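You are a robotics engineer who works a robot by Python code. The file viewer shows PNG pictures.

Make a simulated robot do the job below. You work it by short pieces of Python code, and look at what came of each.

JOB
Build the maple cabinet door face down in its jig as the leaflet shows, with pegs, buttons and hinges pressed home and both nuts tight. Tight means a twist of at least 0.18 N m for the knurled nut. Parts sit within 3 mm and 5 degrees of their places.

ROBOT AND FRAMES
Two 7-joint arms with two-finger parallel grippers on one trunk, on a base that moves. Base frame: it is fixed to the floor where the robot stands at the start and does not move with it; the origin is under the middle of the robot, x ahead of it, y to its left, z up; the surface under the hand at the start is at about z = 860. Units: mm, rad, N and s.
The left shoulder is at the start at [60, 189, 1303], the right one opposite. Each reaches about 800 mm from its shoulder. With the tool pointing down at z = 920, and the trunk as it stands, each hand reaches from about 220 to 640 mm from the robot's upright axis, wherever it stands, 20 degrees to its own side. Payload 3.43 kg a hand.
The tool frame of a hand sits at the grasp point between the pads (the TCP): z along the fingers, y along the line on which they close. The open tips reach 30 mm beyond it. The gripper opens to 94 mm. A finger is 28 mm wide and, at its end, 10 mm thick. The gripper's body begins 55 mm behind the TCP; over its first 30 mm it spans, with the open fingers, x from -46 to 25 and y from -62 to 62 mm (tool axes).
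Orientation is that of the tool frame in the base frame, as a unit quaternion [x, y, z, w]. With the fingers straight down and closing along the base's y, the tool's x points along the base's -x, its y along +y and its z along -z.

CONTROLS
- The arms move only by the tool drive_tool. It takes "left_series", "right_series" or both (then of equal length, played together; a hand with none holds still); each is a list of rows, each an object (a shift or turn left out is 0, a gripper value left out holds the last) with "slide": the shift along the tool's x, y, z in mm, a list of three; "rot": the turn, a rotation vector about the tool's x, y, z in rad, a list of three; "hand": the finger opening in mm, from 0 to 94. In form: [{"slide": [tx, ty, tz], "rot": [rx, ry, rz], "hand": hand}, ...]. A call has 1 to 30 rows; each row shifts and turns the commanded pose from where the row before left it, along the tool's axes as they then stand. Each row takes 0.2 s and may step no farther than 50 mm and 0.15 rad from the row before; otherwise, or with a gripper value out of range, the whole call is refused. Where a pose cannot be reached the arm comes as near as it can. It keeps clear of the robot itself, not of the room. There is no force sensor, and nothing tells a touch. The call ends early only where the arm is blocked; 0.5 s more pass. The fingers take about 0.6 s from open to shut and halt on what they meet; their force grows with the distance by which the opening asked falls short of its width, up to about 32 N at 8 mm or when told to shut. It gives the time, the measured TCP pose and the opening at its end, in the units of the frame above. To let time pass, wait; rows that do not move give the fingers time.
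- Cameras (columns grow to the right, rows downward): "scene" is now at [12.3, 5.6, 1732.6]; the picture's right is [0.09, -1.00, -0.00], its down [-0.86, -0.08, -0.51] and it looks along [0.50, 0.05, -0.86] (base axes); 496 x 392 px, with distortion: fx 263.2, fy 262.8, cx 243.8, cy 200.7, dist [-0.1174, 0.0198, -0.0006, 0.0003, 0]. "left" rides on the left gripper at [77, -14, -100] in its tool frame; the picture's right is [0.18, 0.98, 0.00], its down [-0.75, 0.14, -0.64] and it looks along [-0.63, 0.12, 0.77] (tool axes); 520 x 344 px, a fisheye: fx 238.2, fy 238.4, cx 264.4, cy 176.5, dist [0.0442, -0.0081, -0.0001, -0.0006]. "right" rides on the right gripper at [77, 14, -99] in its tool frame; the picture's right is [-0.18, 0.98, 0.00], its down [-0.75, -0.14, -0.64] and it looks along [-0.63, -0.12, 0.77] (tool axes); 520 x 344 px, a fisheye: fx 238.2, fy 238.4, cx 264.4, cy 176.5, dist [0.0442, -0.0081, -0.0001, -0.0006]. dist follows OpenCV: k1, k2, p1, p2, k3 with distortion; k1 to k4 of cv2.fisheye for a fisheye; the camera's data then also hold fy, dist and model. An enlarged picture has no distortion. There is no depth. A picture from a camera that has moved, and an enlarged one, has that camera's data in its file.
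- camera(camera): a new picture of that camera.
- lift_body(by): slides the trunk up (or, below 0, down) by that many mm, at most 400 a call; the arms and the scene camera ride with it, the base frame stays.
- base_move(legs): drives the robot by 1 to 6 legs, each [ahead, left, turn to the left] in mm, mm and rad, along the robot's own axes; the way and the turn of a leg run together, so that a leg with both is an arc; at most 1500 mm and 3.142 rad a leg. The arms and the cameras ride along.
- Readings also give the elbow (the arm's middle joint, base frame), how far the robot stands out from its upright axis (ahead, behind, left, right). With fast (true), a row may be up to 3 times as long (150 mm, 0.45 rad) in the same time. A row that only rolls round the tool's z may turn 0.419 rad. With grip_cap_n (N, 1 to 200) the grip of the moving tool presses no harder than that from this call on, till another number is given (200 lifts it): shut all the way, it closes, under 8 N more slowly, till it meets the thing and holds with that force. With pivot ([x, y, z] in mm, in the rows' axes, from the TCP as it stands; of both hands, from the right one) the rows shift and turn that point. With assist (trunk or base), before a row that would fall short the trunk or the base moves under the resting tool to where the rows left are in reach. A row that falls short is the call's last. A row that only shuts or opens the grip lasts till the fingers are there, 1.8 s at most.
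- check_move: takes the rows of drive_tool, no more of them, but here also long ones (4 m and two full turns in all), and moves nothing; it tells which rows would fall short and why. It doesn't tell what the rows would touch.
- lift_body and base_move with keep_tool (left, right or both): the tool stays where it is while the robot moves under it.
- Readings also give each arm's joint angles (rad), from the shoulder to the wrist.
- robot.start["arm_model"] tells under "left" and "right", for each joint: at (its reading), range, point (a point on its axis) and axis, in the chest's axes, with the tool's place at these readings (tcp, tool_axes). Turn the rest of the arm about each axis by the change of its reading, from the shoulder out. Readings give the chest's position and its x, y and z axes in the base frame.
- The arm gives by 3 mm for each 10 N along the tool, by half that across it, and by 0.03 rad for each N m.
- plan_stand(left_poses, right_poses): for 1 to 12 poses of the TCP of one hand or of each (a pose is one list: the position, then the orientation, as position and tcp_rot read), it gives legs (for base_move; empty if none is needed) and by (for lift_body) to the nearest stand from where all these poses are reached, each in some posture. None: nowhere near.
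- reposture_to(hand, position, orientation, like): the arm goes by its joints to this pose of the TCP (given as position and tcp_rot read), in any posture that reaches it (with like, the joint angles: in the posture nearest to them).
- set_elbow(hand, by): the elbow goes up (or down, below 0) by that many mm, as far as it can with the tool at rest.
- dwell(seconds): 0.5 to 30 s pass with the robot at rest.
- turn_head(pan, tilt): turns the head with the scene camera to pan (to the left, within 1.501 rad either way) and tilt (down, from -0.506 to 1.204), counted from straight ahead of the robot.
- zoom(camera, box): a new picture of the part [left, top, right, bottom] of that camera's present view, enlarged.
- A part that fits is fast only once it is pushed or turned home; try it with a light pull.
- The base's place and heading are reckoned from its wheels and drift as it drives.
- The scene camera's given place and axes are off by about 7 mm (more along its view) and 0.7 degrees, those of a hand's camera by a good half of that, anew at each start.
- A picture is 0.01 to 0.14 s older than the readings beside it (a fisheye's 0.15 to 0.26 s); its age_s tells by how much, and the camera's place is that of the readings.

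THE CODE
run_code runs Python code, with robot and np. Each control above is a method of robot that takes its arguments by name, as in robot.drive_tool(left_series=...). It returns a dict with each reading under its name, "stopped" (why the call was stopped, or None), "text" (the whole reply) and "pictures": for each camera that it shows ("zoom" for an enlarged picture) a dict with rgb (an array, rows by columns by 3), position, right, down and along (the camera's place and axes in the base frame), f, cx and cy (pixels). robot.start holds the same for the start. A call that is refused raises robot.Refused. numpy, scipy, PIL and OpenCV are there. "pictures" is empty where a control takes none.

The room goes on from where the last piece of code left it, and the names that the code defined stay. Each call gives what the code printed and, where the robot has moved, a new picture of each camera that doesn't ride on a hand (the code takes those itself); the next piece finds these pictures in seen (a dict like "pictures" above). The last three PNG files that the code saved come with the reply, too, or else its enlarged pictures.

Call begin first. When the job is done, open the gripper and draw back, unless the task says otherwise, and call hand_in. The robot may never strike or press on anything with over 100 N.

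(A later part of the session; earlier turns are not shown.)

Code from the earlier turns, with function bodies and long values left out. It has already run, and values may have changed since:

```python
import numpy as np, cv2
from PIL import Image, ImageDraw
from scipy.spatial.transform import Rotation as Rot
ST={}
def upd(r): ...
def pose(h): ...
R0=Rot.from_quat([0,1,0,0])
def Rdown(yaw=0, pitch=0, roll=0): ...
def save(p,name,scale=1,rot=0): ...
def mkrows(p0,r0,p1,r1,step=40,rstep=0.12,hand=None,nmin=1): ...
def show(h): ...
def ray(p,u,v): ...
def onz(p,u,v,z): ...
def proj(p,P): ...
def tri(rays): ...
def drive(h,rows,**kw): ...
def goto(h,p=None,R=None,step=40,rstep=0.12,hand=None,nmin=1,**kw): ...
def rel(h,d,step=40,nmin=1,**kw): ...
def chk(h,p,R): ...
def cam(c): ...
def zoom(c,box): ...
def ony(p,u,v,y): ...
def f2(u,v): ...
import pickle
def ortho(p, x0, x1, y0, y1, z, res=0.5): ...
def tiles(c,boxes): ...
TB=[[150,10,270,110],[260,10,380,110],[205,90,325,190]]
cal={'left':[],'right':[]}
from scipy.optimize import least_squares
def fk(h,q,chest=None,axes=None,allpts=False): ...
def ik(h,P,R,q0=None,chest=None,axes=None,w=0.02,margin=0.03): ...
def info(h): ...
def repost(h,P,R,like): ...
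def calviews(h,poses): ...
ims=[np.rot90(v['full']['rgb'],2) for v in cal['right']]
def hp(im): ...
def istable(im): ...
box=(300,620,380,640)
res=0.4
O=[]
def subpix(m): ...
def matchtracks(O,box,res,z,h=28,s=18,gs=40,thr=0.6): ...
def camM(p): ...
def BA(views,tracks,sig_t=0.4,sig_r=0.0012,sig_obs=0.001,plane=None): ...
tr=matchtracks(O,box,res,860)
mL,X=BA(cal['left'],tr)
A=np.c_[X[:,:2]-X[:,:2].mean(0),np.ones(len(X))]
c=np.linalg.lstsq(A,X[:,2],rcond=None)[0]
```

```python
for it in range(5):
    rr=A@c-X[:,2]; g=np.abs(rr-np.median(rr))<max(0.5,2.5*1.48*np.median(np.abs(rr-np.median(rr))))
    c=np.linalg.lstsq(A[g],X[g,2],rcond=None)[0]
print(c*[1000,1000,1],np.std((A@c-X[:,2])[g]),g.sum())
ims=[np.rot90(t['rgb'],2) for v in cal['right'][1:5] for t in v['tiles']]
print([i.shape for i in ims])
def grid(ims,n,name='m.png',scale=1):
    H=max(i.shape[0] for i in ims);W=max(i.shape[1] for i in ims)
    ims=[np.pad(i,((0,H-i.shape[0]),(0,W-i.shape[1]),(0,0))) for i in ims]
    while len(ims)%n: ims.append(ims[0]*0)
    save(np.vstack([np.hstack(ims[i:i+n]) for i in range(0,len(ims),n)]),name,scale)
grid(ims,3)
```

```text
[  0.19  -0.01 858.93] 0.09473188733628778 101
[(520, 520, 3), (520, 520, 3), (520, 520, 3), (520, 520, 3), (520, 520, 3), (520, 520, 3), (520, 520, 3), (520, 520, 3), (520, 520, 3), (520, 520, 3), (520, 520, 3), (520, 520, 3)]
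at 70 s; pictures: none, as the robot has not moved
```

View /workdir/runs/start0/m.png

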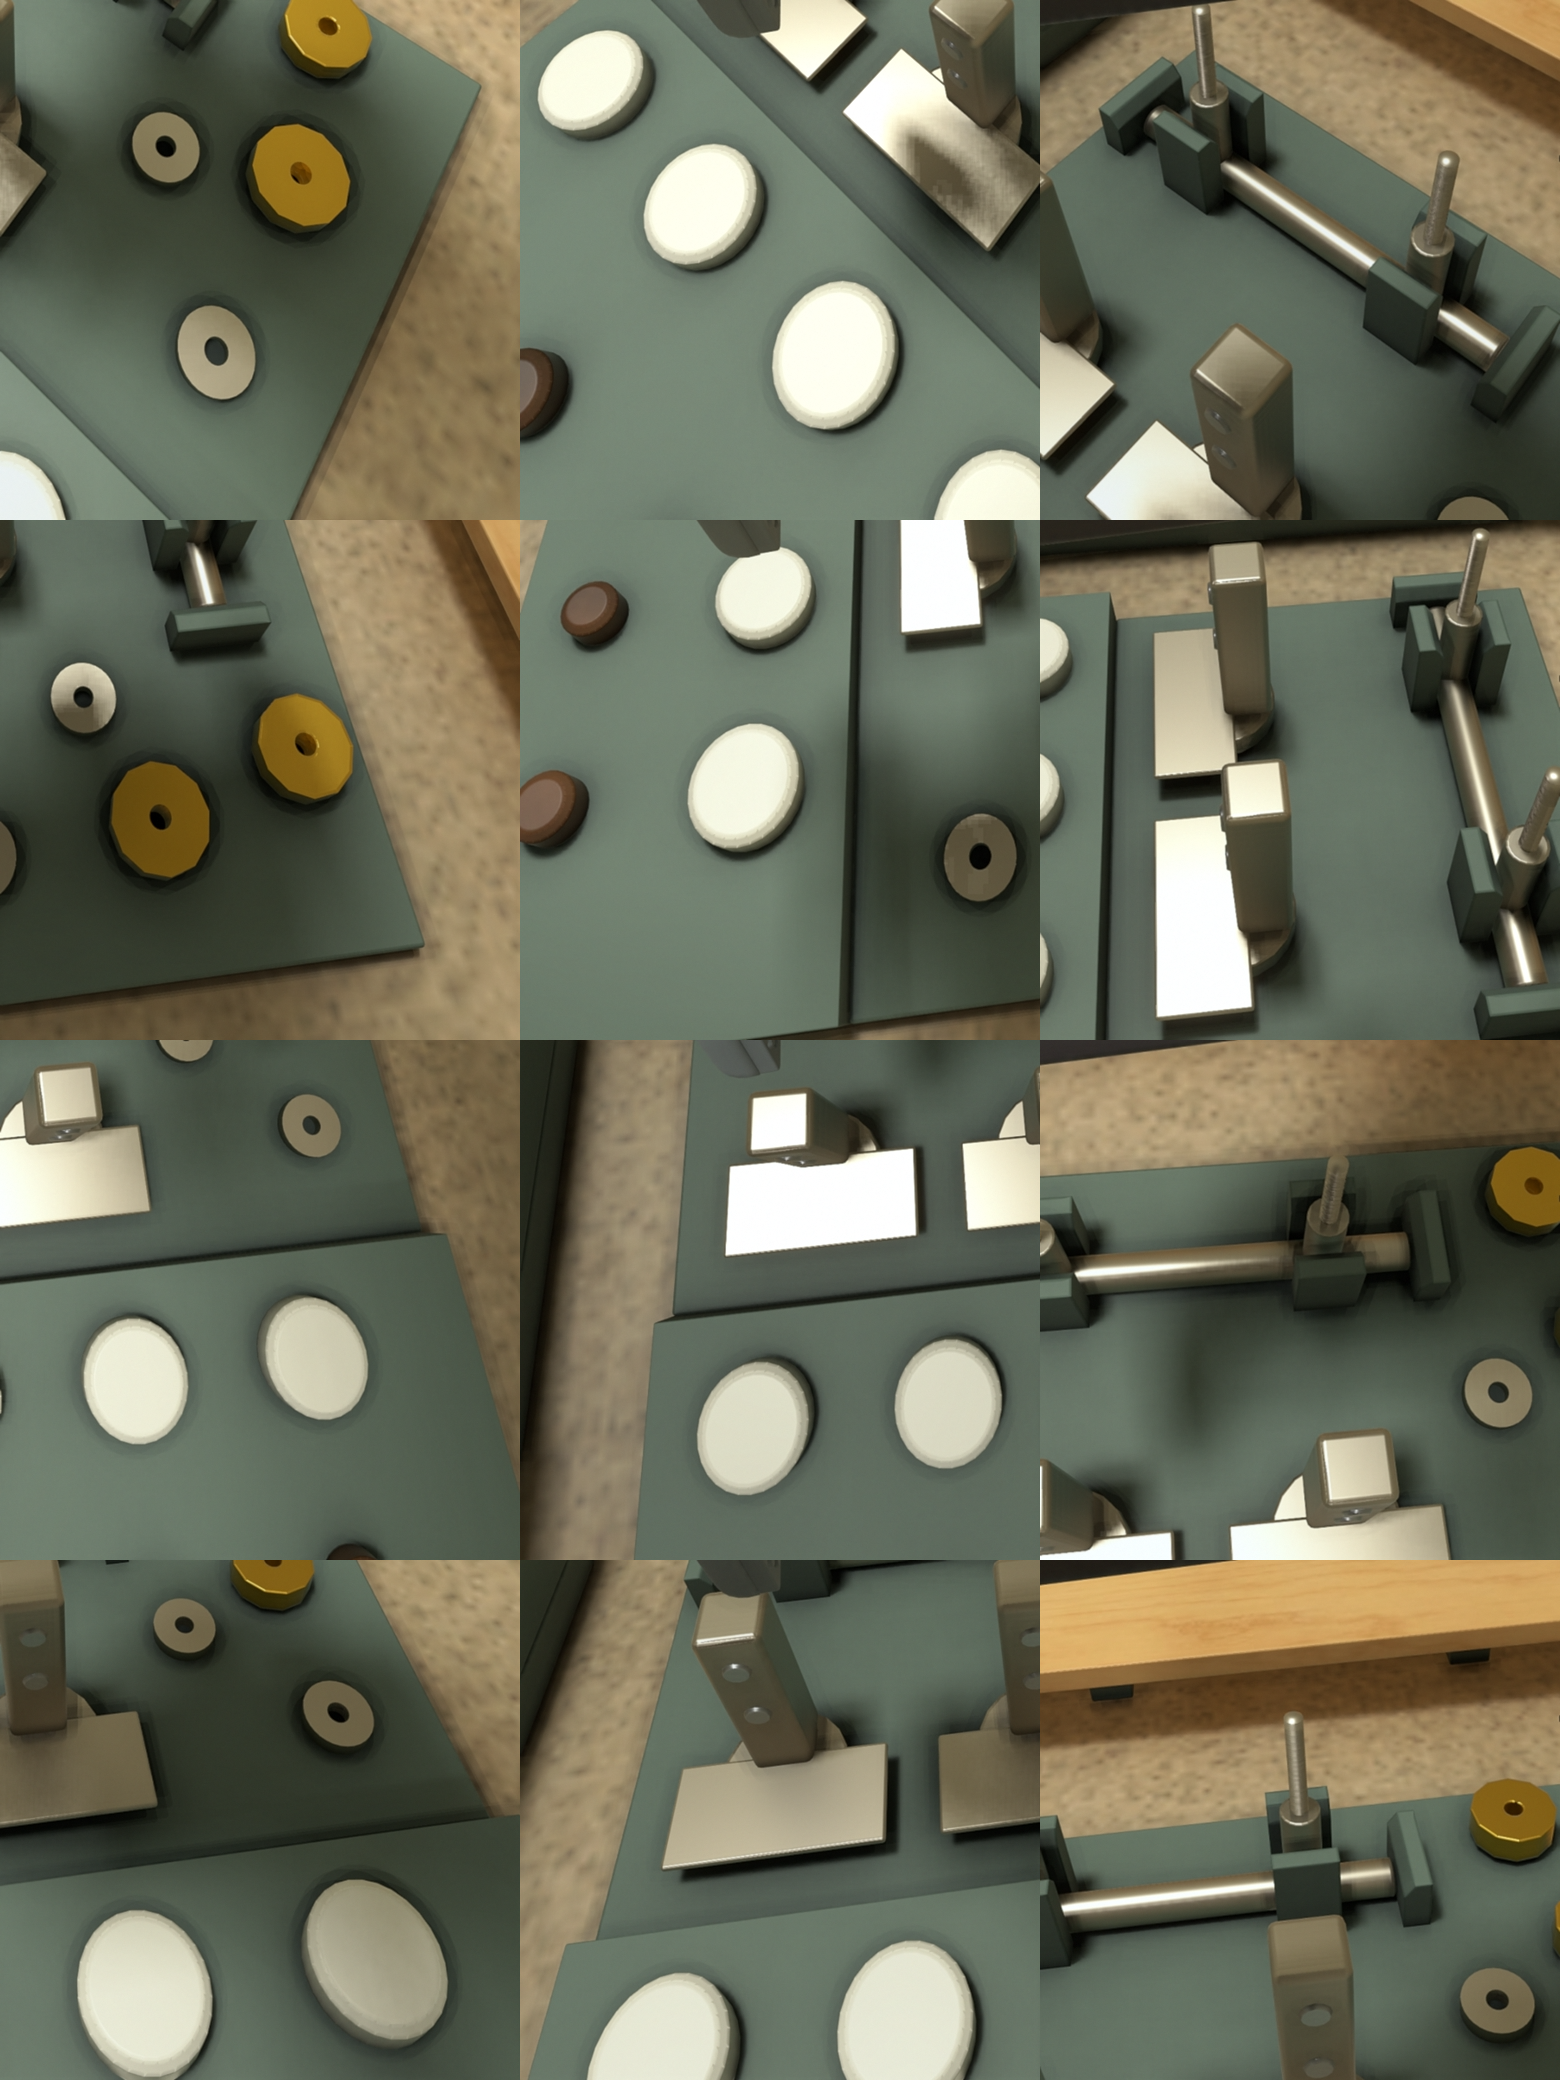

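```python
def virt(p,P,half,n=200):
    # virtual pinhole view aimed at P, 'half' mm half-width at P; up = base z as far as possible
    o=np.array(p['position'],float); a=np.array(P,float)-o; D=np.linalg.norm(a); a/=D
    r=np.cross(a,[0,0,1.]) if abs(a[2])<0.995 else np.array([0,-1.,0])-a*(-a[1]); r/=np.linalg.norm(r); d=np.cross(a,r)
    f=(n/2)*D/half; c=(n-1)/2
    U,V=np.meshgrid(np.arange(n),np.arange(n))
    Q=o+100*(a+((U-c)/f)[...,None]*r+((V-c)/f)[...,None]*d)
    uv=proj(p,Q.reshape(-1,3)).astype(np.float32).reshape(n,n,2)
    im=cv2.remap(p['rgb'],uv[...,0],uv[...,1],cv2.INTER_CUBIC,borderValue=0)
    H,W=p['rgb'].shape[:2]
    ok=(uv[...,0]>0)&(uv[...,0]<W-1)&(uv[...,1]>0)&(uv[...,1]<H-1)
    return dict(rgb=im,position=o,right=r,down=d,along=a,f=f,cx=c,cy=c,ok=ok)
v0=cal['right'][0]['full']; v2=cal['right'][3]['full']; v7=cal['right'][6]['full']
def r180(u,v): return 519-u,343-v
guess={}
for n,(u,v) in dict(b0=(188,319),b1=(236,317),b2=(285,312),b3=(330,304)).items(): guess[n]=onz(v2,*r180(u,v),885)
for n,(u,v) in dict(n0=(291,221),n1=(305,247)).items(): guess[n]=onz(v0,*r180(u,v),870)
for n,(u,v) in dict(p0=(370,273),p1=(357,234)).items(): guess[n]=onz(v7,*r180(u,v),885)
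print(guess)
def seg(im,kind):
    f=im.astype(np.float32)+1
    if kind=='b': return (f[...,0]/f[...,1]>0.93)
    if kind=='n': return (f[...,0]/f[...,1]>1.05)
    if kind=='p': return (f[...,0]/f[...,1]>1.05)
tracks=[];names=[];ims=[]
from scipy import ndimage as ndi
for n,P in guess.items():
    tr=[]
    for vi,v in enumerate(cal['right']):
        for t in v['tiles']+[v['full']]:
            w=virt(t,P,24 if n[0]!='p' else 18,160)
            m=ndi.binary_fill_holes(seg(w['rgb'],n[0])&w['ok']); lab,k=ndi.label(ndi.binary_opening(m,iterations=2))
            l=lab[80,80]
            if l==0: continue
            m=lab==l; md=ndi.binary_dilation(m,iterations=3)
            if (md&~w['ok']).any() or md[0].any() or md[-1].any() or md[:,0].any() or md[:,-1].any(): continue
            cy,cx=ndi.center_of_mass(m); tr.append((vi,ray(w,cx,cy)[1]))
            im=w['rgb'].copy(); im[m^ndi.binary_erosion(m)]=[255,0,0]; ims.append(im); break
    print(n,len(tr))
    if len(tr)>=3: tracks.append(tr); names.append(n)
grid(ims,10,'g.png')
mR,X=BA(cal['right'],tracks,sig_obs=0.001); print(dict(zip(names,X)))
```

```text
{'b0': array([ 331.72, -162.85,  885.  ]), 'b1': array([ 328.01, -210.96,  885.  ]), 'b2': array([ 323.75, -259.84,  885.  ]), 'b3': array([ 319.91, -307.75,  885.  ]), 'n0': array([ 468.75, -326.5 ,  870.  ]), 'n1': array([ 425.46, -335.07,  870.  ]), 'p0': array([ 282.14, -154.51,  885.  ]), 'p1': array([ 279.13, -202.78,  885.  ])}
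b0 4
b1 5
b2 6
b3 7
n0 1
n1 8
p0 3
p1 4
mount dt [ 0.17  3.97 -8.6 ] +- [0.88 1.42 1.52] dr deg [ 0.02  0.44 -0.35] +- [0.19 0.18 0.17]
per view [[-0.26  0.23 -0.1   0.04  0.05  0.01]
 [ 0.41  0.21  0.23  0.04 -0.05 -0.01]
 [ 0.05 -0.05 -0.1  -0.01 -0.01 -0.02]
 [-0.02 -0.02 -0.12 -0.01 -0.01 -0.01]
 [-0.3  -0.11  0.08 -0.02  0.03 -0.  ]
 [-0.31 -0.11  0.24 -0.04  0.03 -0.  ]
 [ 0.27 -0.19 -0.28  0.01 -0.03  0.04]
 [ 0.16  0.08  0.01 -0.   -0.02  0.01]
 [ 0.01 -0.03  0.03 -0.01 -0.    0.  ]]
rms obs (mrad) 0.6904163099130979 n 37
{'b0': array([ 330.53, -159.03,  884.77]), 'b1': array([ 326.87, -208.81,  885.15]), 'b2': array([ 323.28, -258.42,  885.31]), 'b3': array([ 319.69, -308.39,  884.74]), 'n1': array([ 425.1 , -332.98,  874.29]), 'p0': array([ 280.74, -155.69,  885.53]), 'p1': array([ 276.88, -205.35,  885.84])}
at 70 s; pictures: g.png
```

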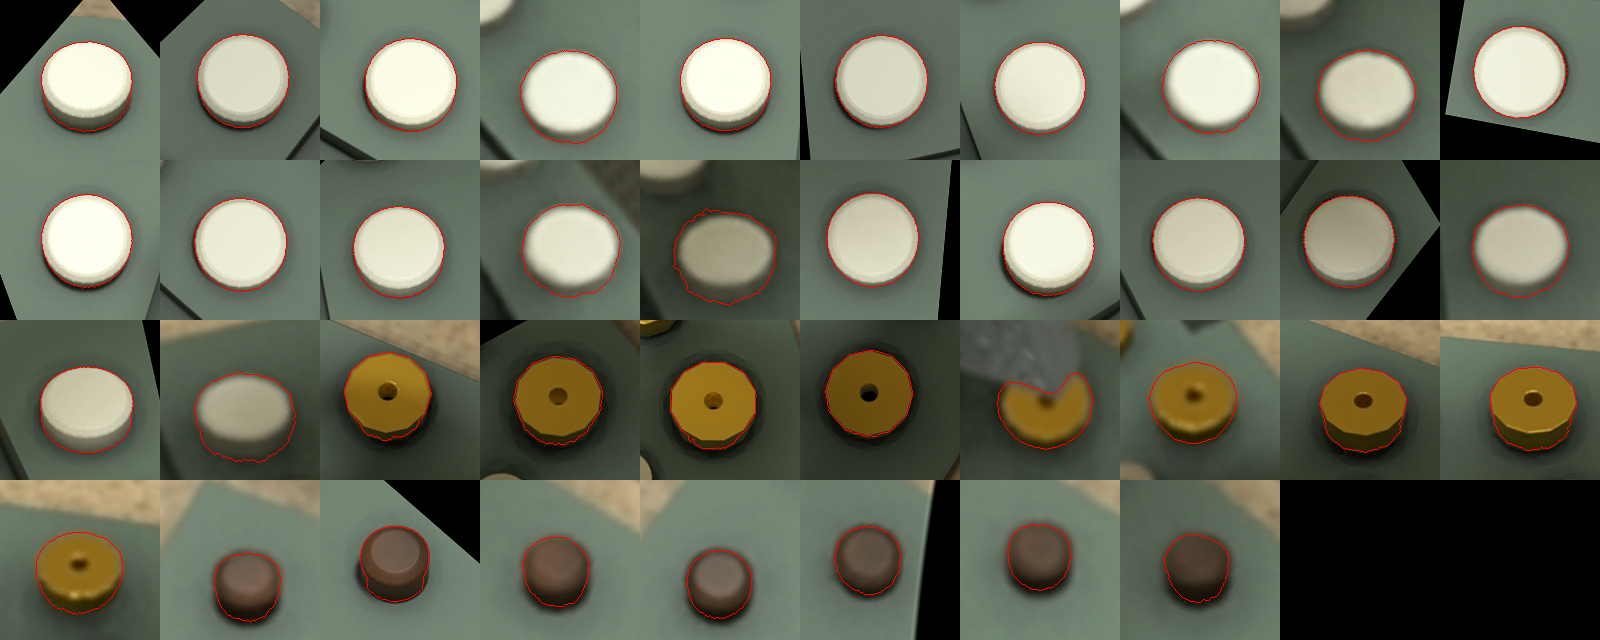

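```python
def BA2(views,tracks,sig_t=0.4,sig_r=0.0012,sig_obs=0.001,sig_f=0.03,verbose=True):
    Ms=np.array([camM(v['full']) for v in views]); Cs=np.array([v['full']['position'] for v in views])
    obs=[(k,vi,Ms[vi].T@d) for k,tr in enumerate(tracks) for vi,d in tr]
    K=np.array([o[0] for o in obs]);V=np.array([o[1] for o in obs]);D=np.array([o[2] for o in obs])
    X0=np.array([tri([(Cs[vi],d) for vi,d in tr])[0] for tr in tracks])
    nv=len(views)
    def cams(x):
        dM=Rot.from_rotvec(x[3:6]).as_matrix(); e=x[7:7+6*nv].reshape(nv,6)
        return Cs+Ms@x[:3]+e[:,:3], Rot.from_rotvec(e[:,3:]).as_matrix()@Ms@dM, e
    def f(x):
        C,M,e=cams(x); X=x[7+6*nv:].reshape(-1,3)
        d=np.einsum('nji,nj->ni',M[V],X[K]-C[V])*np.array([1+x[6],1+x[6],1]); d/=np.linalg.norm(d,axis=1)[:,None]
        r=(d-D)/sig_obs
        n=np.linalg.norm(r,axis=1,keepdims=True); r=r*np.sqrt(np.log1p((n/2)**2)*4)/np.maximum(n,1e-9)
        return np.r_[r.ravel(),(e[:,:3]/sig_t).ravel(),(e[:,3:]/sig_r).ravel(),x[:3]/8,x[3:6]/0.01,x[6]/sig_f]
    x0=np.r_[np.zeros(7+6*nv),X0.ravel()]
    sc=np.r_[1,1,1,.003,.003,.003,.003,np.tile([1,1,1,.003,.003,.003],nv),np.ones(X0.size)]
    s=least_squares(f,x0,x_scale=sc,max_nfev=60)
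    sd=np.sqrt(np.diag(np.linalg.inv(s.jac.T@s.jac))); x=s.x; C,M,e=cams(x)
    print('mount dt',x[:3],'+-',sd[:3],'dr deg',np.degrees(x[3:6]),'+-',np.degrees(sd[3:6]),'f%',x[6]*100,sd[6]*100)
    print('rms view',e[:,:3].std(0),np.degrees(e[:,3:].std(0)),'rms obs (mrad)',np.sqrt(np.mean(s.fun[:3*len(K)]**2)*1.5)*sig_obs*1000,'n',len(K))
    return x[:6],x[7+6*nv:].reshape(-1,3)
trL=matchtracks(O,box,res,860)
_=BA2(cal['left'],trL,sig_obs=0.0003)
mL,XL=BA2(cal['left'],trL,sig_obs=0.0003,sig_f=1e-5); print(np.median(XL[:,2]))
_=BA2(cal['right'],tracks)
lib5=r'''
def camM(p): 
    M=np.stack([p['right'],p['down'],p['along']],1).astype(float); u,_,vt=np.linalg.svd(M); return u@vt
def fix(p,c):
    if p.get('fixed'): return p
    m=MOUNT[c]; M=camM(p); q=dict(p)
    q['nomM']=M; q['nomC']=np.array(p['position'],float)
    q['position']=q['nomC']+M@m[:3]; M2=M@Rot.from_rotvec(m[3:6]).as_matrix()
    q['right'],q['down'],q['along']=M2.T; q['fixed']=c
    return q
def camf(c): return fix(cam(c),c)
def zoomf(c,box): return fix(zoom(c,box),c)
'''
open('/workdir/lib5.py','w').write(lib5); exec(lib5)
MOUNT={'left':mL,'right':mR,'scene':np.zeros(6)}
# nominal camera mount in the tool frame
NOM={}
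for h in cal:
    Rs=[];ts=[]
    for v in cal[h]:
        Rt=Rot.from_quat(v['st'][h+'_tcp_rot']); pt=np.array(v['st'][h+'_position'])
        Rs.append(Rt.inv()*Rot.from_matrix(camM(v['full']))); ts.append(Rt.inv().apply(v['full']['position']-pt))
    NOM[h]=(np.mean(ts,0),Rot.concatenate(Rs).mean()); print(h,NOM[h][0],np.std(ts,0),NOM[h][1].as_matrix())
def toolpose(p):
    t,R=NOM[p['fixed']]; Rt=Rot.from_matrix(p['nomM'])*R.inv(); return p['nomC']-Rt.apply(t),Rt
def overlay(p,polys,scale=2,pts=None):
    im=Image.fromarray(p['rgb']); im=im.resize((im.width*scale,im.height*scale),Image.BICUBIC); d=ImageDraw.Draw(im)
    for k,poly in enumerate(polys):
        col=[(255,0,0),(0,255,255),(0,255,0),(255,0,255),(0,0,255)][k%5]
        poly=np.array(poly,float)
        if poly.ndim==1:
            u,v=(proj(p,poly)[0]+0.5)*scale-0.5; d.line([u-6,v,u+6,v],fill=col); d.line([u,v-6,u,v+6],fill=col); continue
        Q=np.vstack([np.linspace(a,b,8) for a,b in zip(poly[:-1],poly[1:])])
        d.line([tuple(x) for x in (proj(p,Q)+0.5)*scale-0.5],fill=col)
    return np.array(im)
ims=[]
for h in ['left','right']:
    z=zoomf(h,[140,90,420,240]); P,R=toolpose(z)
    polys=[P+R.apply([[14,s*47,-30],[14,s*47,30],[-14,s*47,30],[-14,s*47,-30]]) for s in (1,-1)]
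    ims.append(np.rot90(overlay(z,polys),2))
grid(ims,2,'g.png')
```

```text
mount dt [ 1.44 -2.4  -7.54] +- [0.32 0.48 0.82] dr deg [-0.25  0.11 -0.47] +- [0.04 0.08 0.1 ] f% 0.03950561052194184 0.09250073001323915
rms view [0.37 0.46 0.32] [0.03 0.03 0.04] rms obs (mrad) 0.1301084466579847 n 582
mount dt [ 1.43 -2.4  -7.49] +- [0.31 0.48 0.81] dr deg [-0.25  0.12 -0.47] +- [0.04 0.08 0.1 ] f% 4.349769285532491e-06 0.0009999415365957022
rms view [0.37 0.46 0.32] [0.03 0.03 0.04] rms obs (mrad) 0.13011368082230906 n 582
858.5772881681951
mount dt [ -0.16   4.13 -11.54] +- [0.9  1.49 1.83] dr deg [-0.03  0.49 -0.37] +- [0.2  0.19 0.17] f% 1.0129135897009571 0.518880542573316
rms view [0.23 0.15 0.14] [0.03 0.03 0.02] rms obs (mrad) 0.6444529312522748 n 37
left [ 77.44 -15.27 -98.67] [0.9  1.11 0.86] [[ 0.18 -0.75 -0.63]
 [ 0.98  0.14  0.12]
 [ 0.   -0.64  0.77]]
right [ 76.98  14.98 -98.48] [0.49 0.68 0.89] [[-0.18 -0.75 -0.63]
 [ 0.98 -0.14 -0.12]
 [ 0.   -0.64  0.77]]
at 70 s; pictures: none, as the robot has not moved
```

```python
for h in cal:
    for v in cal[h]:
        Rt=Rot.from_quat(v['st'][h+'_tcp_rot']); pt=np.array(v['st'][h+'_position'])
        t,R=NOM[h]
        dR=Rot.from_matrix(camM(v['full']))*(Rt*R).inv()
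        print(h,v['full']['position']-(pt+Rt.apply(t)),np.degrees(dR.as_rotvec()),Rt.inv().apply(v['full']['position']-pt),v['tiles'][2]['position']-v['full']['position'])
grid(ims,2,'g.png',0.9)
```

```text
left [ 1.76 -0.4   1.28] [ 0.09 -0.14 -0.08] [ 76.47 -13.75 -99.95] [0. 0. 0.]
left [ 0.54 -0.93 -0.08] [-0.19  0.02  0.09] [ 76.51 -15.8  -98.59] [0. 0. 0.]
left [-0.49  0.49  0.34] [-0.12  0.06 -0.22] [ 77.93 -14.78 -99.01] [0. 0. 0.]
left [-0.44 -2.   -1.67] [-0.09 -0.22  0.07] [ 77.26 -17.27 -96.96] [0. 0. 0.]
left [-0.75  0.92 -0.42] [ 0.04 -0.03 -0.06] [ 78.29 -14.34 -98.54] [0. 0. 0.]
left [-0.26 -0.5  -1.28] [ 0.04 -0.13 -0.06] [ 77.69 -16.17 -97.63] [0. 0. 0.]
left [-0.14  0.85  0.45] [-0.11  0.14  0.14] [ 76.94 -14.56 -99.12] [0. 0. 0.]
left [ 0.37 -2.08  0.22] [-0.08 -0.04 -0.04] [ 79.52 -15.63 -98.89] [0. 0. 0.]
left [ 0.18 -0.04 -0.79] [-0.06  0.14 -0.04] [ 77.35 -15.44 -97.88] [0. 0. 0.]
left [-2.   -0.16  0.31] [0.02 0.07 0.16] [ 76.29 -13.62 -98.98] [0. 0. 0.]
left [ 0.26 -1.29  1.15] [-0.02  0.12  0.01] [ 77.65 -16.56 -99.83] [0. 0. 0.]
right [ 0.39 -0.88 -0.23] [ 0.    0.03 -0.02] [ 76.6   14.1  -98.25] [0. 0. 0.]
right [-0.31  0.65 -0.38] [-0.12  0.   -0.03] [ 76.74  15.66 -98.1 ] [0. 0. 0.]
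right [0.42 0.62 0.05] [ 0.02 -0.   -0.04] [ 76.36  14.56 -98.53] [0. 0. 0.]
right [-0.29  0.13  1.19] [ 0.07 -0.   -0.08] [ 77.57  15.1  -99.56] [0. 0. 0.]
right [-0.26  0.34  0.68] [ 0.09 -0.03  0.01] [ 77.1   15.32 -99.2 ] [0. 0. 0.]
right [ 0.94 -0.09 -0.04] [0.03 0.06 0.11] [ 76.26  15.59 -98.43] [0. 0. 0.]
right [-1.18  0.42  0.82] [-0.09 -0.01  0.1 ] [ 77.4  13.8 -99.3] [0. 0. 0.]
right [-0.6   0.37  0.12] [ 0.    0.   -0.07] [ 77.67  14.82 -98.6 ] [0. 0. 0.]
right [-0.18  0.91 -2.15] [-0.09 -0.04  0.02] [ 77.16  15.9  -96.33] [0. 0. 0.]
at 70 s; pictures: g.png
```

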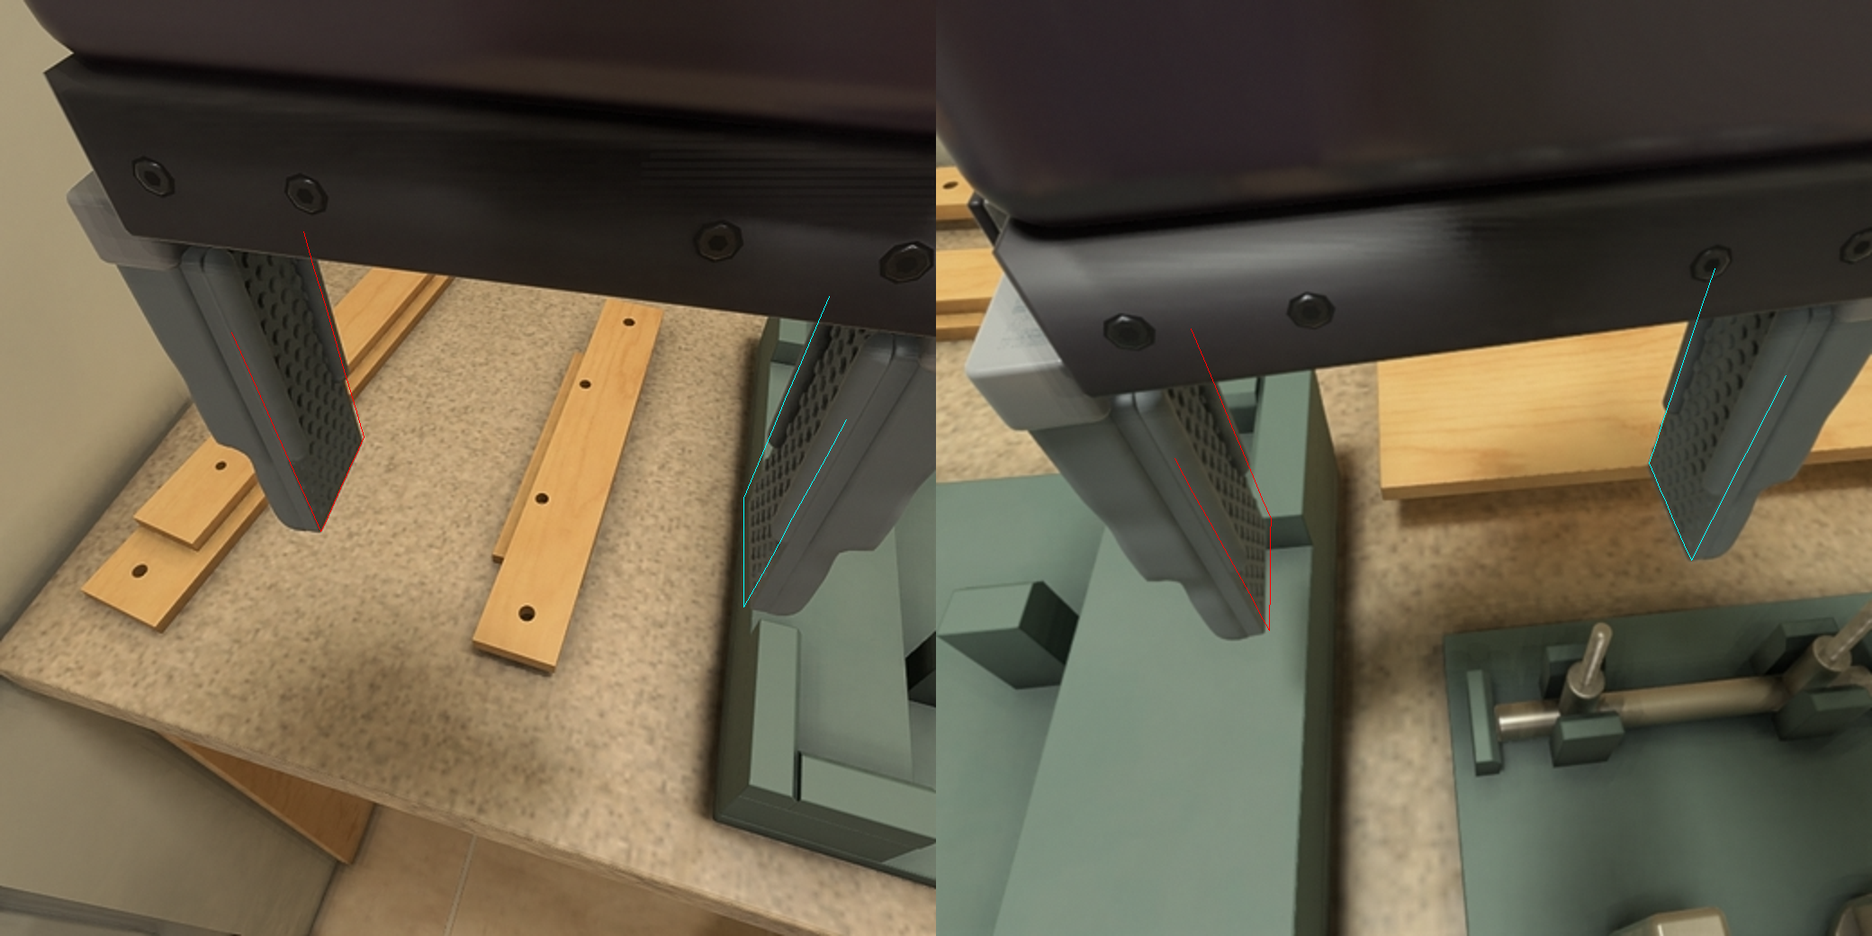

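```python
def viaTCP(h,views,tracks,mode):
    nv=[];Ms=[]
    for v in views:
        s=v['st']
        if mode=='tcp': Rt=Rot.from_quat(s[h+'_tcp_rot']); pt=np.array(s[h+'_position'])
        elif mode=='fk': pt,Rt=fk(h,s[h+'_joint angles'],s['chest position'],s['chest axes'])
        t,R=NOM[h]; M=(Rt*R).as_matrix()
        nv.append(dict(full=dict(position=pt+Rt.apply(t),right=M[:,0],down=M[:,1],along=M[:,2]))); Ms.append(M@camM(v['full']).T)
    return nv,[[(vi,Ms[vi]@d) for vi,d in tr] for tr in tracks]
for mode in ['tcp','fk']:
    print(mode); _=BA(*viaTCP('left',cal['left'],trL,mode),sig_obs=0.0003,sig_t=0.7)
print('pic'); _=BA(cal['left'],trL,sig_obs=0.0003,sig_t=0.7)
```

```text
tcp
mount dt [ 1.69 -1.04 -8.1 ] +- [0.4  0.77 1.3 ] dr deg [-0.21  0.19 -0.48] +- [0.04 0.09 0.11]
per view [[ 0.86  0.38  0.73 -0.01 -0.05 -0.03]
 [-0.21 -0.46  0.08 -0.06  0.03  0.17]
 [-0.5  -0.52  0.29 -0.02  0.09 -0.2 ]
 [ 0.36 -1.21 -1.04 -0.06 -0.13  0.09]
 [-0.16  1.28 -0.37  0.06  0.03 -0.05]
 [-0.06  0.77 -0.79  0.06 -0.07 -0.  ]
 [-0.51  0.41  0.08 -0.01  0.06  0.05]
 [ 0.7  -0.66 -0.23 -0.   -0.06  0.01]
 [ 0.22  0.19 -0.4  -0.02  0.02 -0.05]
 [-0.68  0.35  0.99  0.03  0.01  0.07]
 [-0.01 -0.54  0.65 -0.    0.08 -0.03]]
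rms obs (mrad) 0.1303662288612498 n 582
fk
mount dt [  2.62   0.83 -11.14] +- [0.4  0.77 1.31] dr deg [-0.23  0.05 -0.32] +- [0.04 0.09 0.11]
per view [[ 1.41 -0.53 -0.1  -0.02 -0.06 -0.04]
 [ 0.03 -0.15 -0.43 -0.03  0.01  0.08]
 [ 0.47 -0.97 -0.58 -0.04  0.08 -0.14]
 [ 0.15 -1.21 -0.79 -0.04 -0.03 -0.01]
 [-1.37  0.74  0.35  0.01 -0.01  0.01]
 [-0.25  1.1  -0.28  0.04 -0.03  0.06]
 [-0.63 -0.39 -0.19 -0.    0.03 -0.04]
 [ 1.19 -0.04  0.08  0.03 -0.07  0.06]
 [-0.34 -0.12  1.2   0.02  0.04 -0.01]
 [-0.04  0.98  0.35  0.02 -0.01  0.04]
 [-0.61  0.6   0.38 -0.    0.06 -0.  ]]
rms obs (mrad) 0.12888922733350017 n 582
pic
mount dt [ 1.42 -2.43 -7.14] +- [0.4  0.77 1.31] dr deg [-0.25  0.12 -0.47] +- [0.04 0.09 0.11]
per view [[-0.57 -0.36 -0.62 -0.07  0.03  0.03]
 [-0.39  0.28  0.19  0.03 -0.    0.06]
 [ 0.05 -0.86 -0.03  0.01  0.03 -0.01]
 [ 0.88  0.39  0.34  0.03 -0.04 -0.01]
 [ 0.1   0.07 -0.1  -0.01  0.02 -0.01]
 [ 0.18  0.38  0.45  0.01  0.01  0.04]
 [-0.41 -0.58 -0.1   0.02 -0.01 -0.07]
 [-0.32  0.91 -0.38  0.01 -0.01  0.05]
 [-0.14 -0.09  0.17 -0.01  0.    0.02]
 [ 0.76 -0.52  0.47 -0.01 -0.02 -0.05]
 [-0.13  0.39 -0.37 -0.    0.01 -0.05]]
rms obs (mrad) 0.12932012242911703 n 582
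at 70 s; pictures: none, as the robot has not moved
```

```python
goto('left',[400,520,960],Rdown(0)); upd(robot.dwell(seconds=0.5)); show('left'); info('left')
def snap(): return zoomf('left',[215,70,315,170])
ref=snap(); c0=onz(ref,260,260,858.7); bx=(c0[0]-30,c0[0]+30,c0[1]-30,c0[1]+30)
T0=hp(ortho(ref,*bx,858.7,0.2)[0])[60:-60,60:-60]
def shift():
    z=snap(); q=dict(ref); q['rgb']=z['rgb']
    m=subpix(cv2.matchTemplate(hp(ortho(q,*bx,858.7,0.2)[0]),T0,cv2.TM_CCOEFF_NORMED))
    return np.array([(m[0]-60)*0.2,(m[1]-60)*0.2]),z['position']-ref['position']
p00=pose('left')[0]; tot=np.zeros(3)
for d in [(0,0,0)]+[(0.5,0,0)]*4+[(-0.5,0,0)]*4+[(0,0.5,0)]*4+[(0,-0.5,0)]*4+[(2,0,0),(0,2,0),(-2,0,0),(0,-2,0)]:
    rel('left',d); tot+=d
    a,b=shift(); print('cmd',tot,'seen',a,'picpose',b,'tcp',pose('left')[0]-p00,ST['time_s'])
```

```text
left [397.7 517.8 960.9] ypr [-0.11  0.11 -0.11] gap 94.1 t 72.3 stopped None
   q [0.775, 1.285, -0.18, 1.538, 0.003, 0.501, -0.777] elbow [281.8, 404.5, 1387.6] chest [3.5, 1.4, 1303.7] out [526.0, 230.0, 581.0, 259.0]
cmd [0. 0. 0.] seen [0.01 0.24] picpose [-0.2 -0.3  0.3] tcp [-0.2 -0.2  0.3] 72.5
cmd [0.5 0.  0. ] seen [0.33 1.07] picpose [2.   1.28 0.4 ] tcp [1.  1.4 1.9] 73.2
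cmd [1. 0. 0.] seen [2.51 1.92] picpose [1.61 1.29 0.91] tcp [1.6 1.4 1.7] 73.9
cmd [1.5 0.  0. ] seen [2.03 1.43] picpose [3.9  2.6  1.11] tcp [2.9 1.9 2.3] 74.4
cmd [2. 0. 0.] seen [3.44 1.46] picpose [3.9  2.6  1.01] tcp [2.9 1.9 2.3] 74.7
cmd [1.5 0.  0. ] seen [3.38 1.48] picpose [3.9  2.5  0.61] tcp [2.9 1.8 1.9] 75.2
cmd [1. 0. 0.] seen [3.29 1.34] picpose [3.9  2.5  0.61] tcp [3.  1.8 1.9] 75.4
cmd [0.5 0.  0. ] seen [3.25 1.36] picpose [3.19 2.2  1.49] tcp [1.9 2.9 0.5] 75.9
cmd [0. 0. 0.] seen [2.1  2.16] picpose [3.19 2.2  1.49] tcp [1.9 2.9 0.5] 76.2
cmd [0.  0.5 0. ] seen [2.13 2.1 ] picpose [3.19 2.2  1.49] tcp [1.9 2.9 0.5] 76.5
cmd [0. 1. 0.] seen [2.13 2.13] picpose [2.7  3.1  1.01] tcp [2.1 3.1 2.3] 77.0
cmd [0.  1.5 0. ] seen [2.46 3.18] picpose [ 2.6  5.  -0.1] tcp [1.6 3.7 1.4] 77.5
cmd [0. 2. 0.] seen [2.28 4.11] picpose [ 2.5   4.99 -0.2 ] tcp [1.6 3.7 1.4] 77.8
cmd [0.  1.5 0. ] seen [2.31 4.03] picpose [ 2.6   4.99 -0.1 ] tcp [1.6 3.7 1.4] 78.1
cmd [0. 1. 0.] seen [2.29 3.9 ] picpose [3.   3.28 1.81] tcp [2.1 3.7 1.6] 78.6
cmd [0.  0.5 0. ] seen [2.71 2.92] picpose [2.1  2.89 1.7 ] tcp [1.  2.7 2.7] 79.0
cmd [0. 0. 0.] seen [1.75 2.66] picpose [2.2  2.79 1.5 ] tcp [1.1 2.6 2.5] 79.5
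cmd [2. 0. 0.] seen [2.84 1.59] picpose [4.   1.39 1.6 ] tcp [4.  2.4 0.5] 79.9
cmd [2. 2. 0.] seen [4.2  2.79] picpose [2.8  3.89 0.51] tcp [3.6 2.  1.4] 80.4
cmd [0. 2. 0.] seen [3.97 3.55] picpose [ 2.8   4.9  -0.29] tcp [3.6 2.8 2.2] 80.9
cmd [0. 0. 0.] seen [2.5  3.32] picpose [1.8  2.89 2.21] tcp [3.1 2.6 1.5] 81.4
at 81 s; pictures: scene, 236_zoom.png, 238_zoom.png, 240_zoom.png
```

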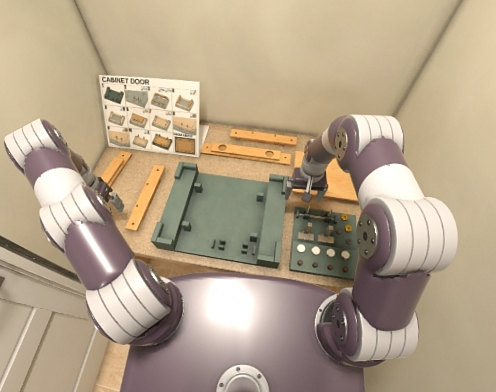

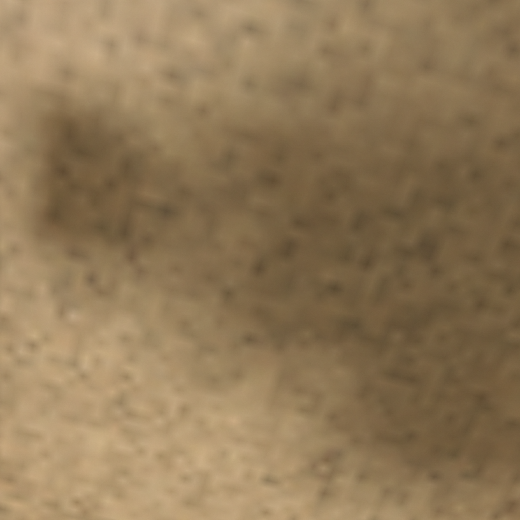

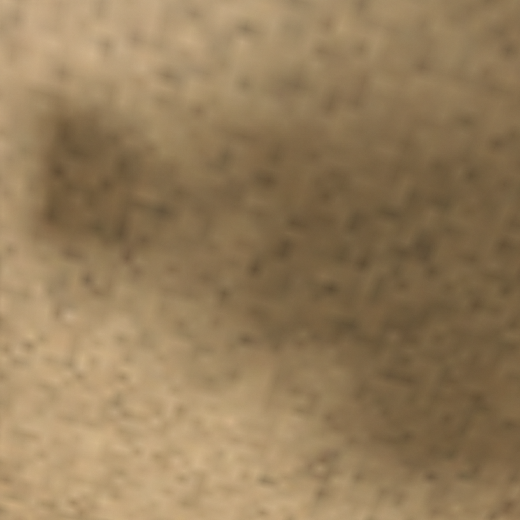

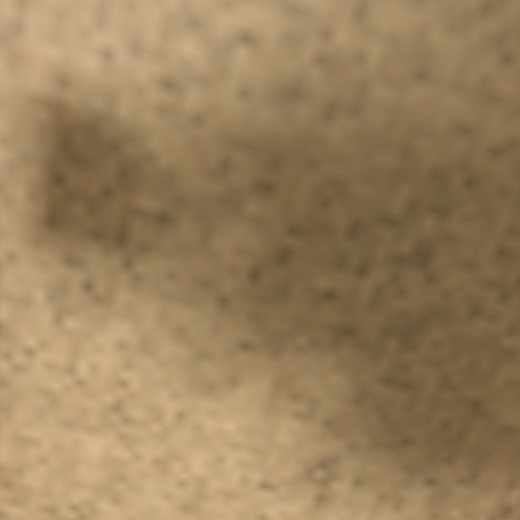

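```python
lib6=r'''
CMD={}
def sync(h=None):
    for k in ([h] if h else ['left','right']): CMD[k]=pose(k)
def applyrows(p,r,rows):
    for row in rows:
        p=p+r.apply(row.get('slide',[0,0,0])); r=r*Rot.from_rotvec(row.get('rot',[0,0,0]))
    return p,r
def drive(h,rows,**kw):
    out=None
    for i in range(0,len(rows),30):
        out=upd(robot.drive_tool(**{h+'_series':rows[i:i+30]},**kw))
        CMD[h]=applyrows(*CMD[h],rows[i:i+30])
        if out['stopped']:
            print('STOPPED:',out['stopped']); sync(h); break
    return out
def err(h):
    p,r=pose(h); return p-CMD[h][0], np.degrees((r*CMD[h][1].inv()).as_rotvec())
def learn(h,g=0.35):
    e,a=err(h); CMD[h]=(CMD[h][0]+g*e,Rot.from_rotvec(np.radians(a)*g)*CMD[h][1])
def goto(h,p=None,R=None,step=40,rstep=0.12,hand=None,nmin=1,free=False,check=True,**kw):
    p0,r0=CMD[h]
    if p is None: p=p0
    if R is None: R=r0
    p=np.array(p,float)
    if check and (np.linalg.norm(p-p0)>25 or (R*r0.inv()).magnitude()>0.1):
        t=robot.check_move(**{h+'_series':mkrows(p0,r0,p,R,max(40,np.linalg.norm(p-p0)/29),max(0.12,(R*r0.inv()).magnitude()/29))})['text']
        if not t.startswith('every row'): raise RuntimeError(t)
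    out=drive(h,mkrows(p0,r0,p,R,step,rstep,hand,nmin),**kw)
    e,a=err(h)
    if np.linalg.norm(e)>4 or np.linalg.norm(a)>1.2: print('  note: off by',e,a)
    if free: learn(h)
    return out
def rel(h,d,**kw): return goto(h,CMD[h][0]+np.array(d,float),CMD[h][1],**kw)
def grip(h,w,**kw):
    return drive(h,[{'hand':float(w)}],**kw)
def wait(s=0.5): return upd(robot.dwell(seconds=s))
def show(h):
    p,r=pose(h); e=(r*R0.inv()).as_euler('ZYX',degrees=True); d,a=err(h)
    print(h,p,'ypr',e,'gap',ST[h+'_finger_gap'],'err',d,a,'t',ST['time_s'])
def chk(h,p,R):
    p0,r0=CMD[h]
    return robot.check_move(**{h+'_series':mkrows(p0,r0,p,R,step=100,rstep=0.3)})['text']
def grid(ims,n,name='m.png',scale=1):
    H=max(i.shape[0] for i in ims);W=max(i.shape[1] for i in ims)
    ims=[np.pad(i,((0,H-i.shape[0]),(0,W-i.shape[1]),(0,0))) for i in ims]
    while len(ims)%n: ims.append(ims[0]*0)
    G=np.vstack([np.hstack(ims[i:i+n]) for i in range(0,len(ims),n)])
    scale=min(scale,1900/max(G.shape[:2])); save(G,name,scale)
def zoomat(c,P,half,full=None):
    full=full or camf(c)
    o=full['position']; a=np.array(P,float)-o; D=np.linalg.norm(a); a/=D
    r=np.cross(a,full['down']); r/=np.linalg.norm(r); d=np.cross(a,r)
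    uv=proj(full,[np.array(P)+half*r,np.array(P)-half*r,np.array(P)+half*d,np.array(P)-half*d])
    H,W=full['rgb'].shape[:2]
    b=[max(0,uv[:,0].min()),max(0,uv[:,1].min()),min(W,uv[:,0].max()),min(H,uv[:,1].max())]
    return zoomf(c,b)
'''
open('/workdir/lib6.py','w').write(lib6); exec(lib6)
sync(); CMD['left']=(np.array([400,520,960.]),Rdown(0))
goto('left',[400,520,1060],free=True)
goto('right',[400,-150,1060],Rdown(0),free=True)
goto('left',[340,290,1040],Rdown(0),free=True); goto('right',[380,-30,1030],Rdown(0),free=True); wait(); show('left'); show('right')
V={}
V['L1']=camf('left'); V['R1']=camf('right')
grid([np.rot90(V[k]['rgb'],2) for k in ['L1','R1']],2,'m.png',2)
```

```text
note: off by [-1.   1.1  5.2] [-0.11 -0.11 -0.34]
left [ 339.4  291.2 1045.3] ypr [-0.34 -0.12 -0.23] gap 94.1 err [-0.25  0.81  3.48] [-0.19 -0.07 -0.22] t 86.9
right [ 380.2  -30.3 1029.1] ypr [0.34 0.   0.  ] gap 94.0 err [ 0.1  -0.37 -0.62] [0.12 0.04 0.22] t 86.9
at 87 s; pictures: scene, m.png
```

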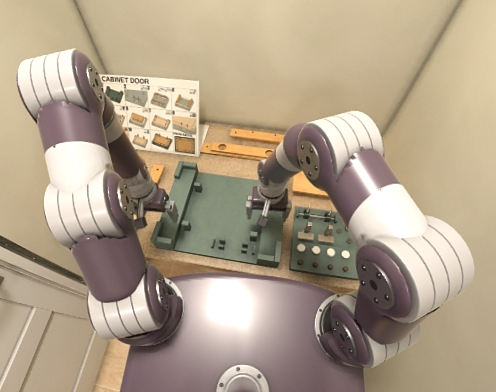

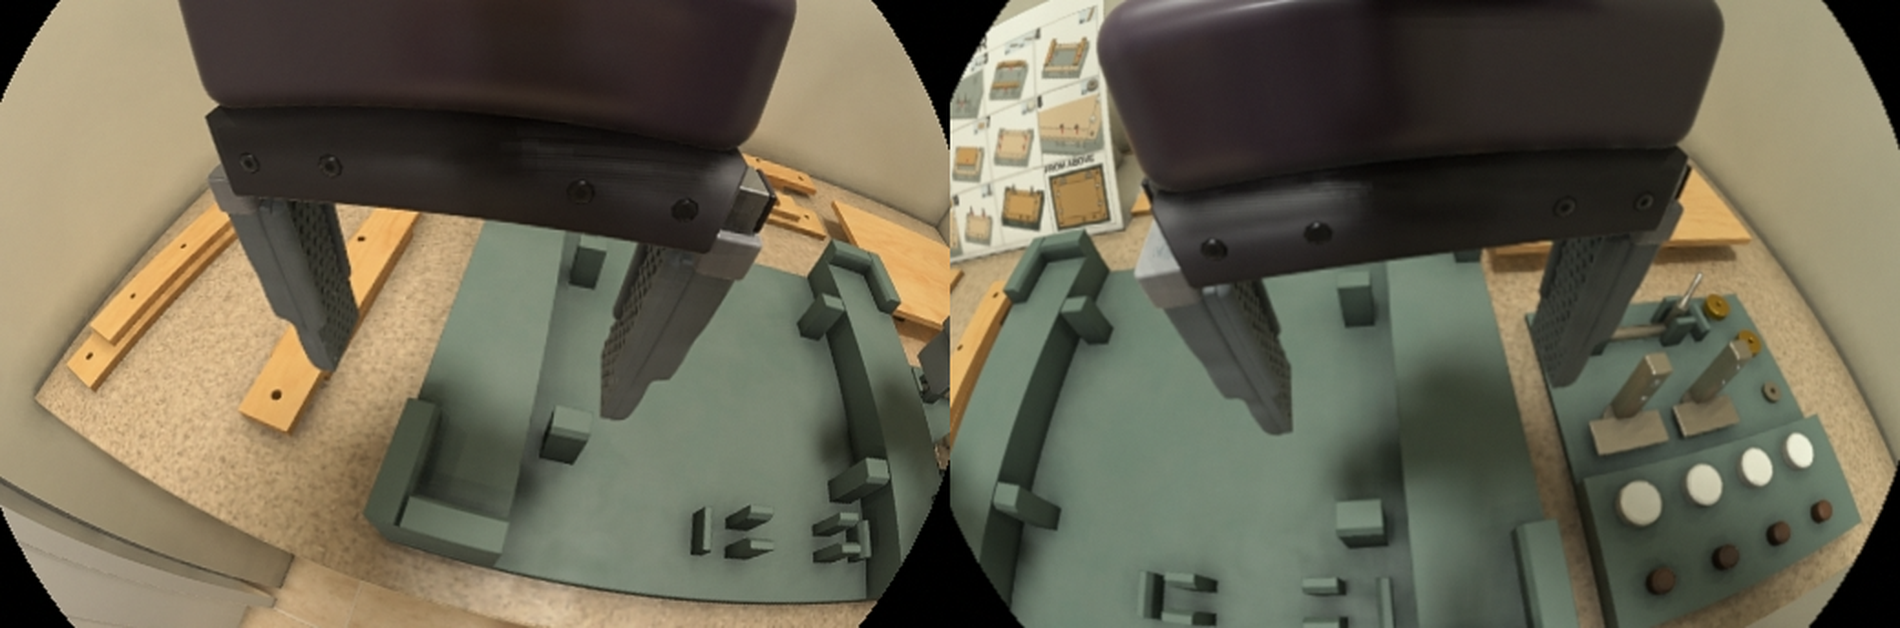

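```python
info('left'); info('right')
S={}
def shot(key,c,P,half):
    z=zoomat(c,P,half); S[key]=z; return z
def vshow(keys,n=3,name='m.png',size=620):
    ims=[]
    for k,P,half in keys:
        w=virt(S[k],P,half,size); S[k+'v']=w; ims.append(w['rgb'])
    grid(ims,n,name)
PT=dict(NL=(345,330,915),NR=(310,-55,915),FL=(625,310,915),FR=(600,-80,915),CR=(320,60,885))
for k,c,P,hf in [('L1NL','left',PT['NL'],70),('L1CR','left',PT['CR'],90),('L1FR','left',PT['FR'],80),('R1NL','right',PT['NL'],70),('R1FL','right',PT['FL'],80),('R1CR','right',(345,40,885),80)]:
    shot(k,c,P,hf)
vshow([('L1NL',PT['NL'],70),('L1CR',PT['CR'],90),('L1FR',PT['FR'],80),('R1NL',PT['NL'],70),('R1FL',PT['FL'],80),('R1CR',(345,40,885),80)])
```

```text
q [0.354, 0.693, 0.047, 2.299, 0.052, 0.101, -0.414] elbow [278.8, 270.4, 1517.2] chest [2.3, 1.4, 1299.7] out [434.0, 230.0, 354.0, 275.0]
   q [-0.456, 0.295, 0.99, 1.415, -0.003, 0.44, 0.454] elbow [246.4, -97.5, 1462.7] chest [2.3, 1.4, 1299.7] out [434.0, 230.0, 354.0, 275.0]
at 87 s; pictures: m.png
```

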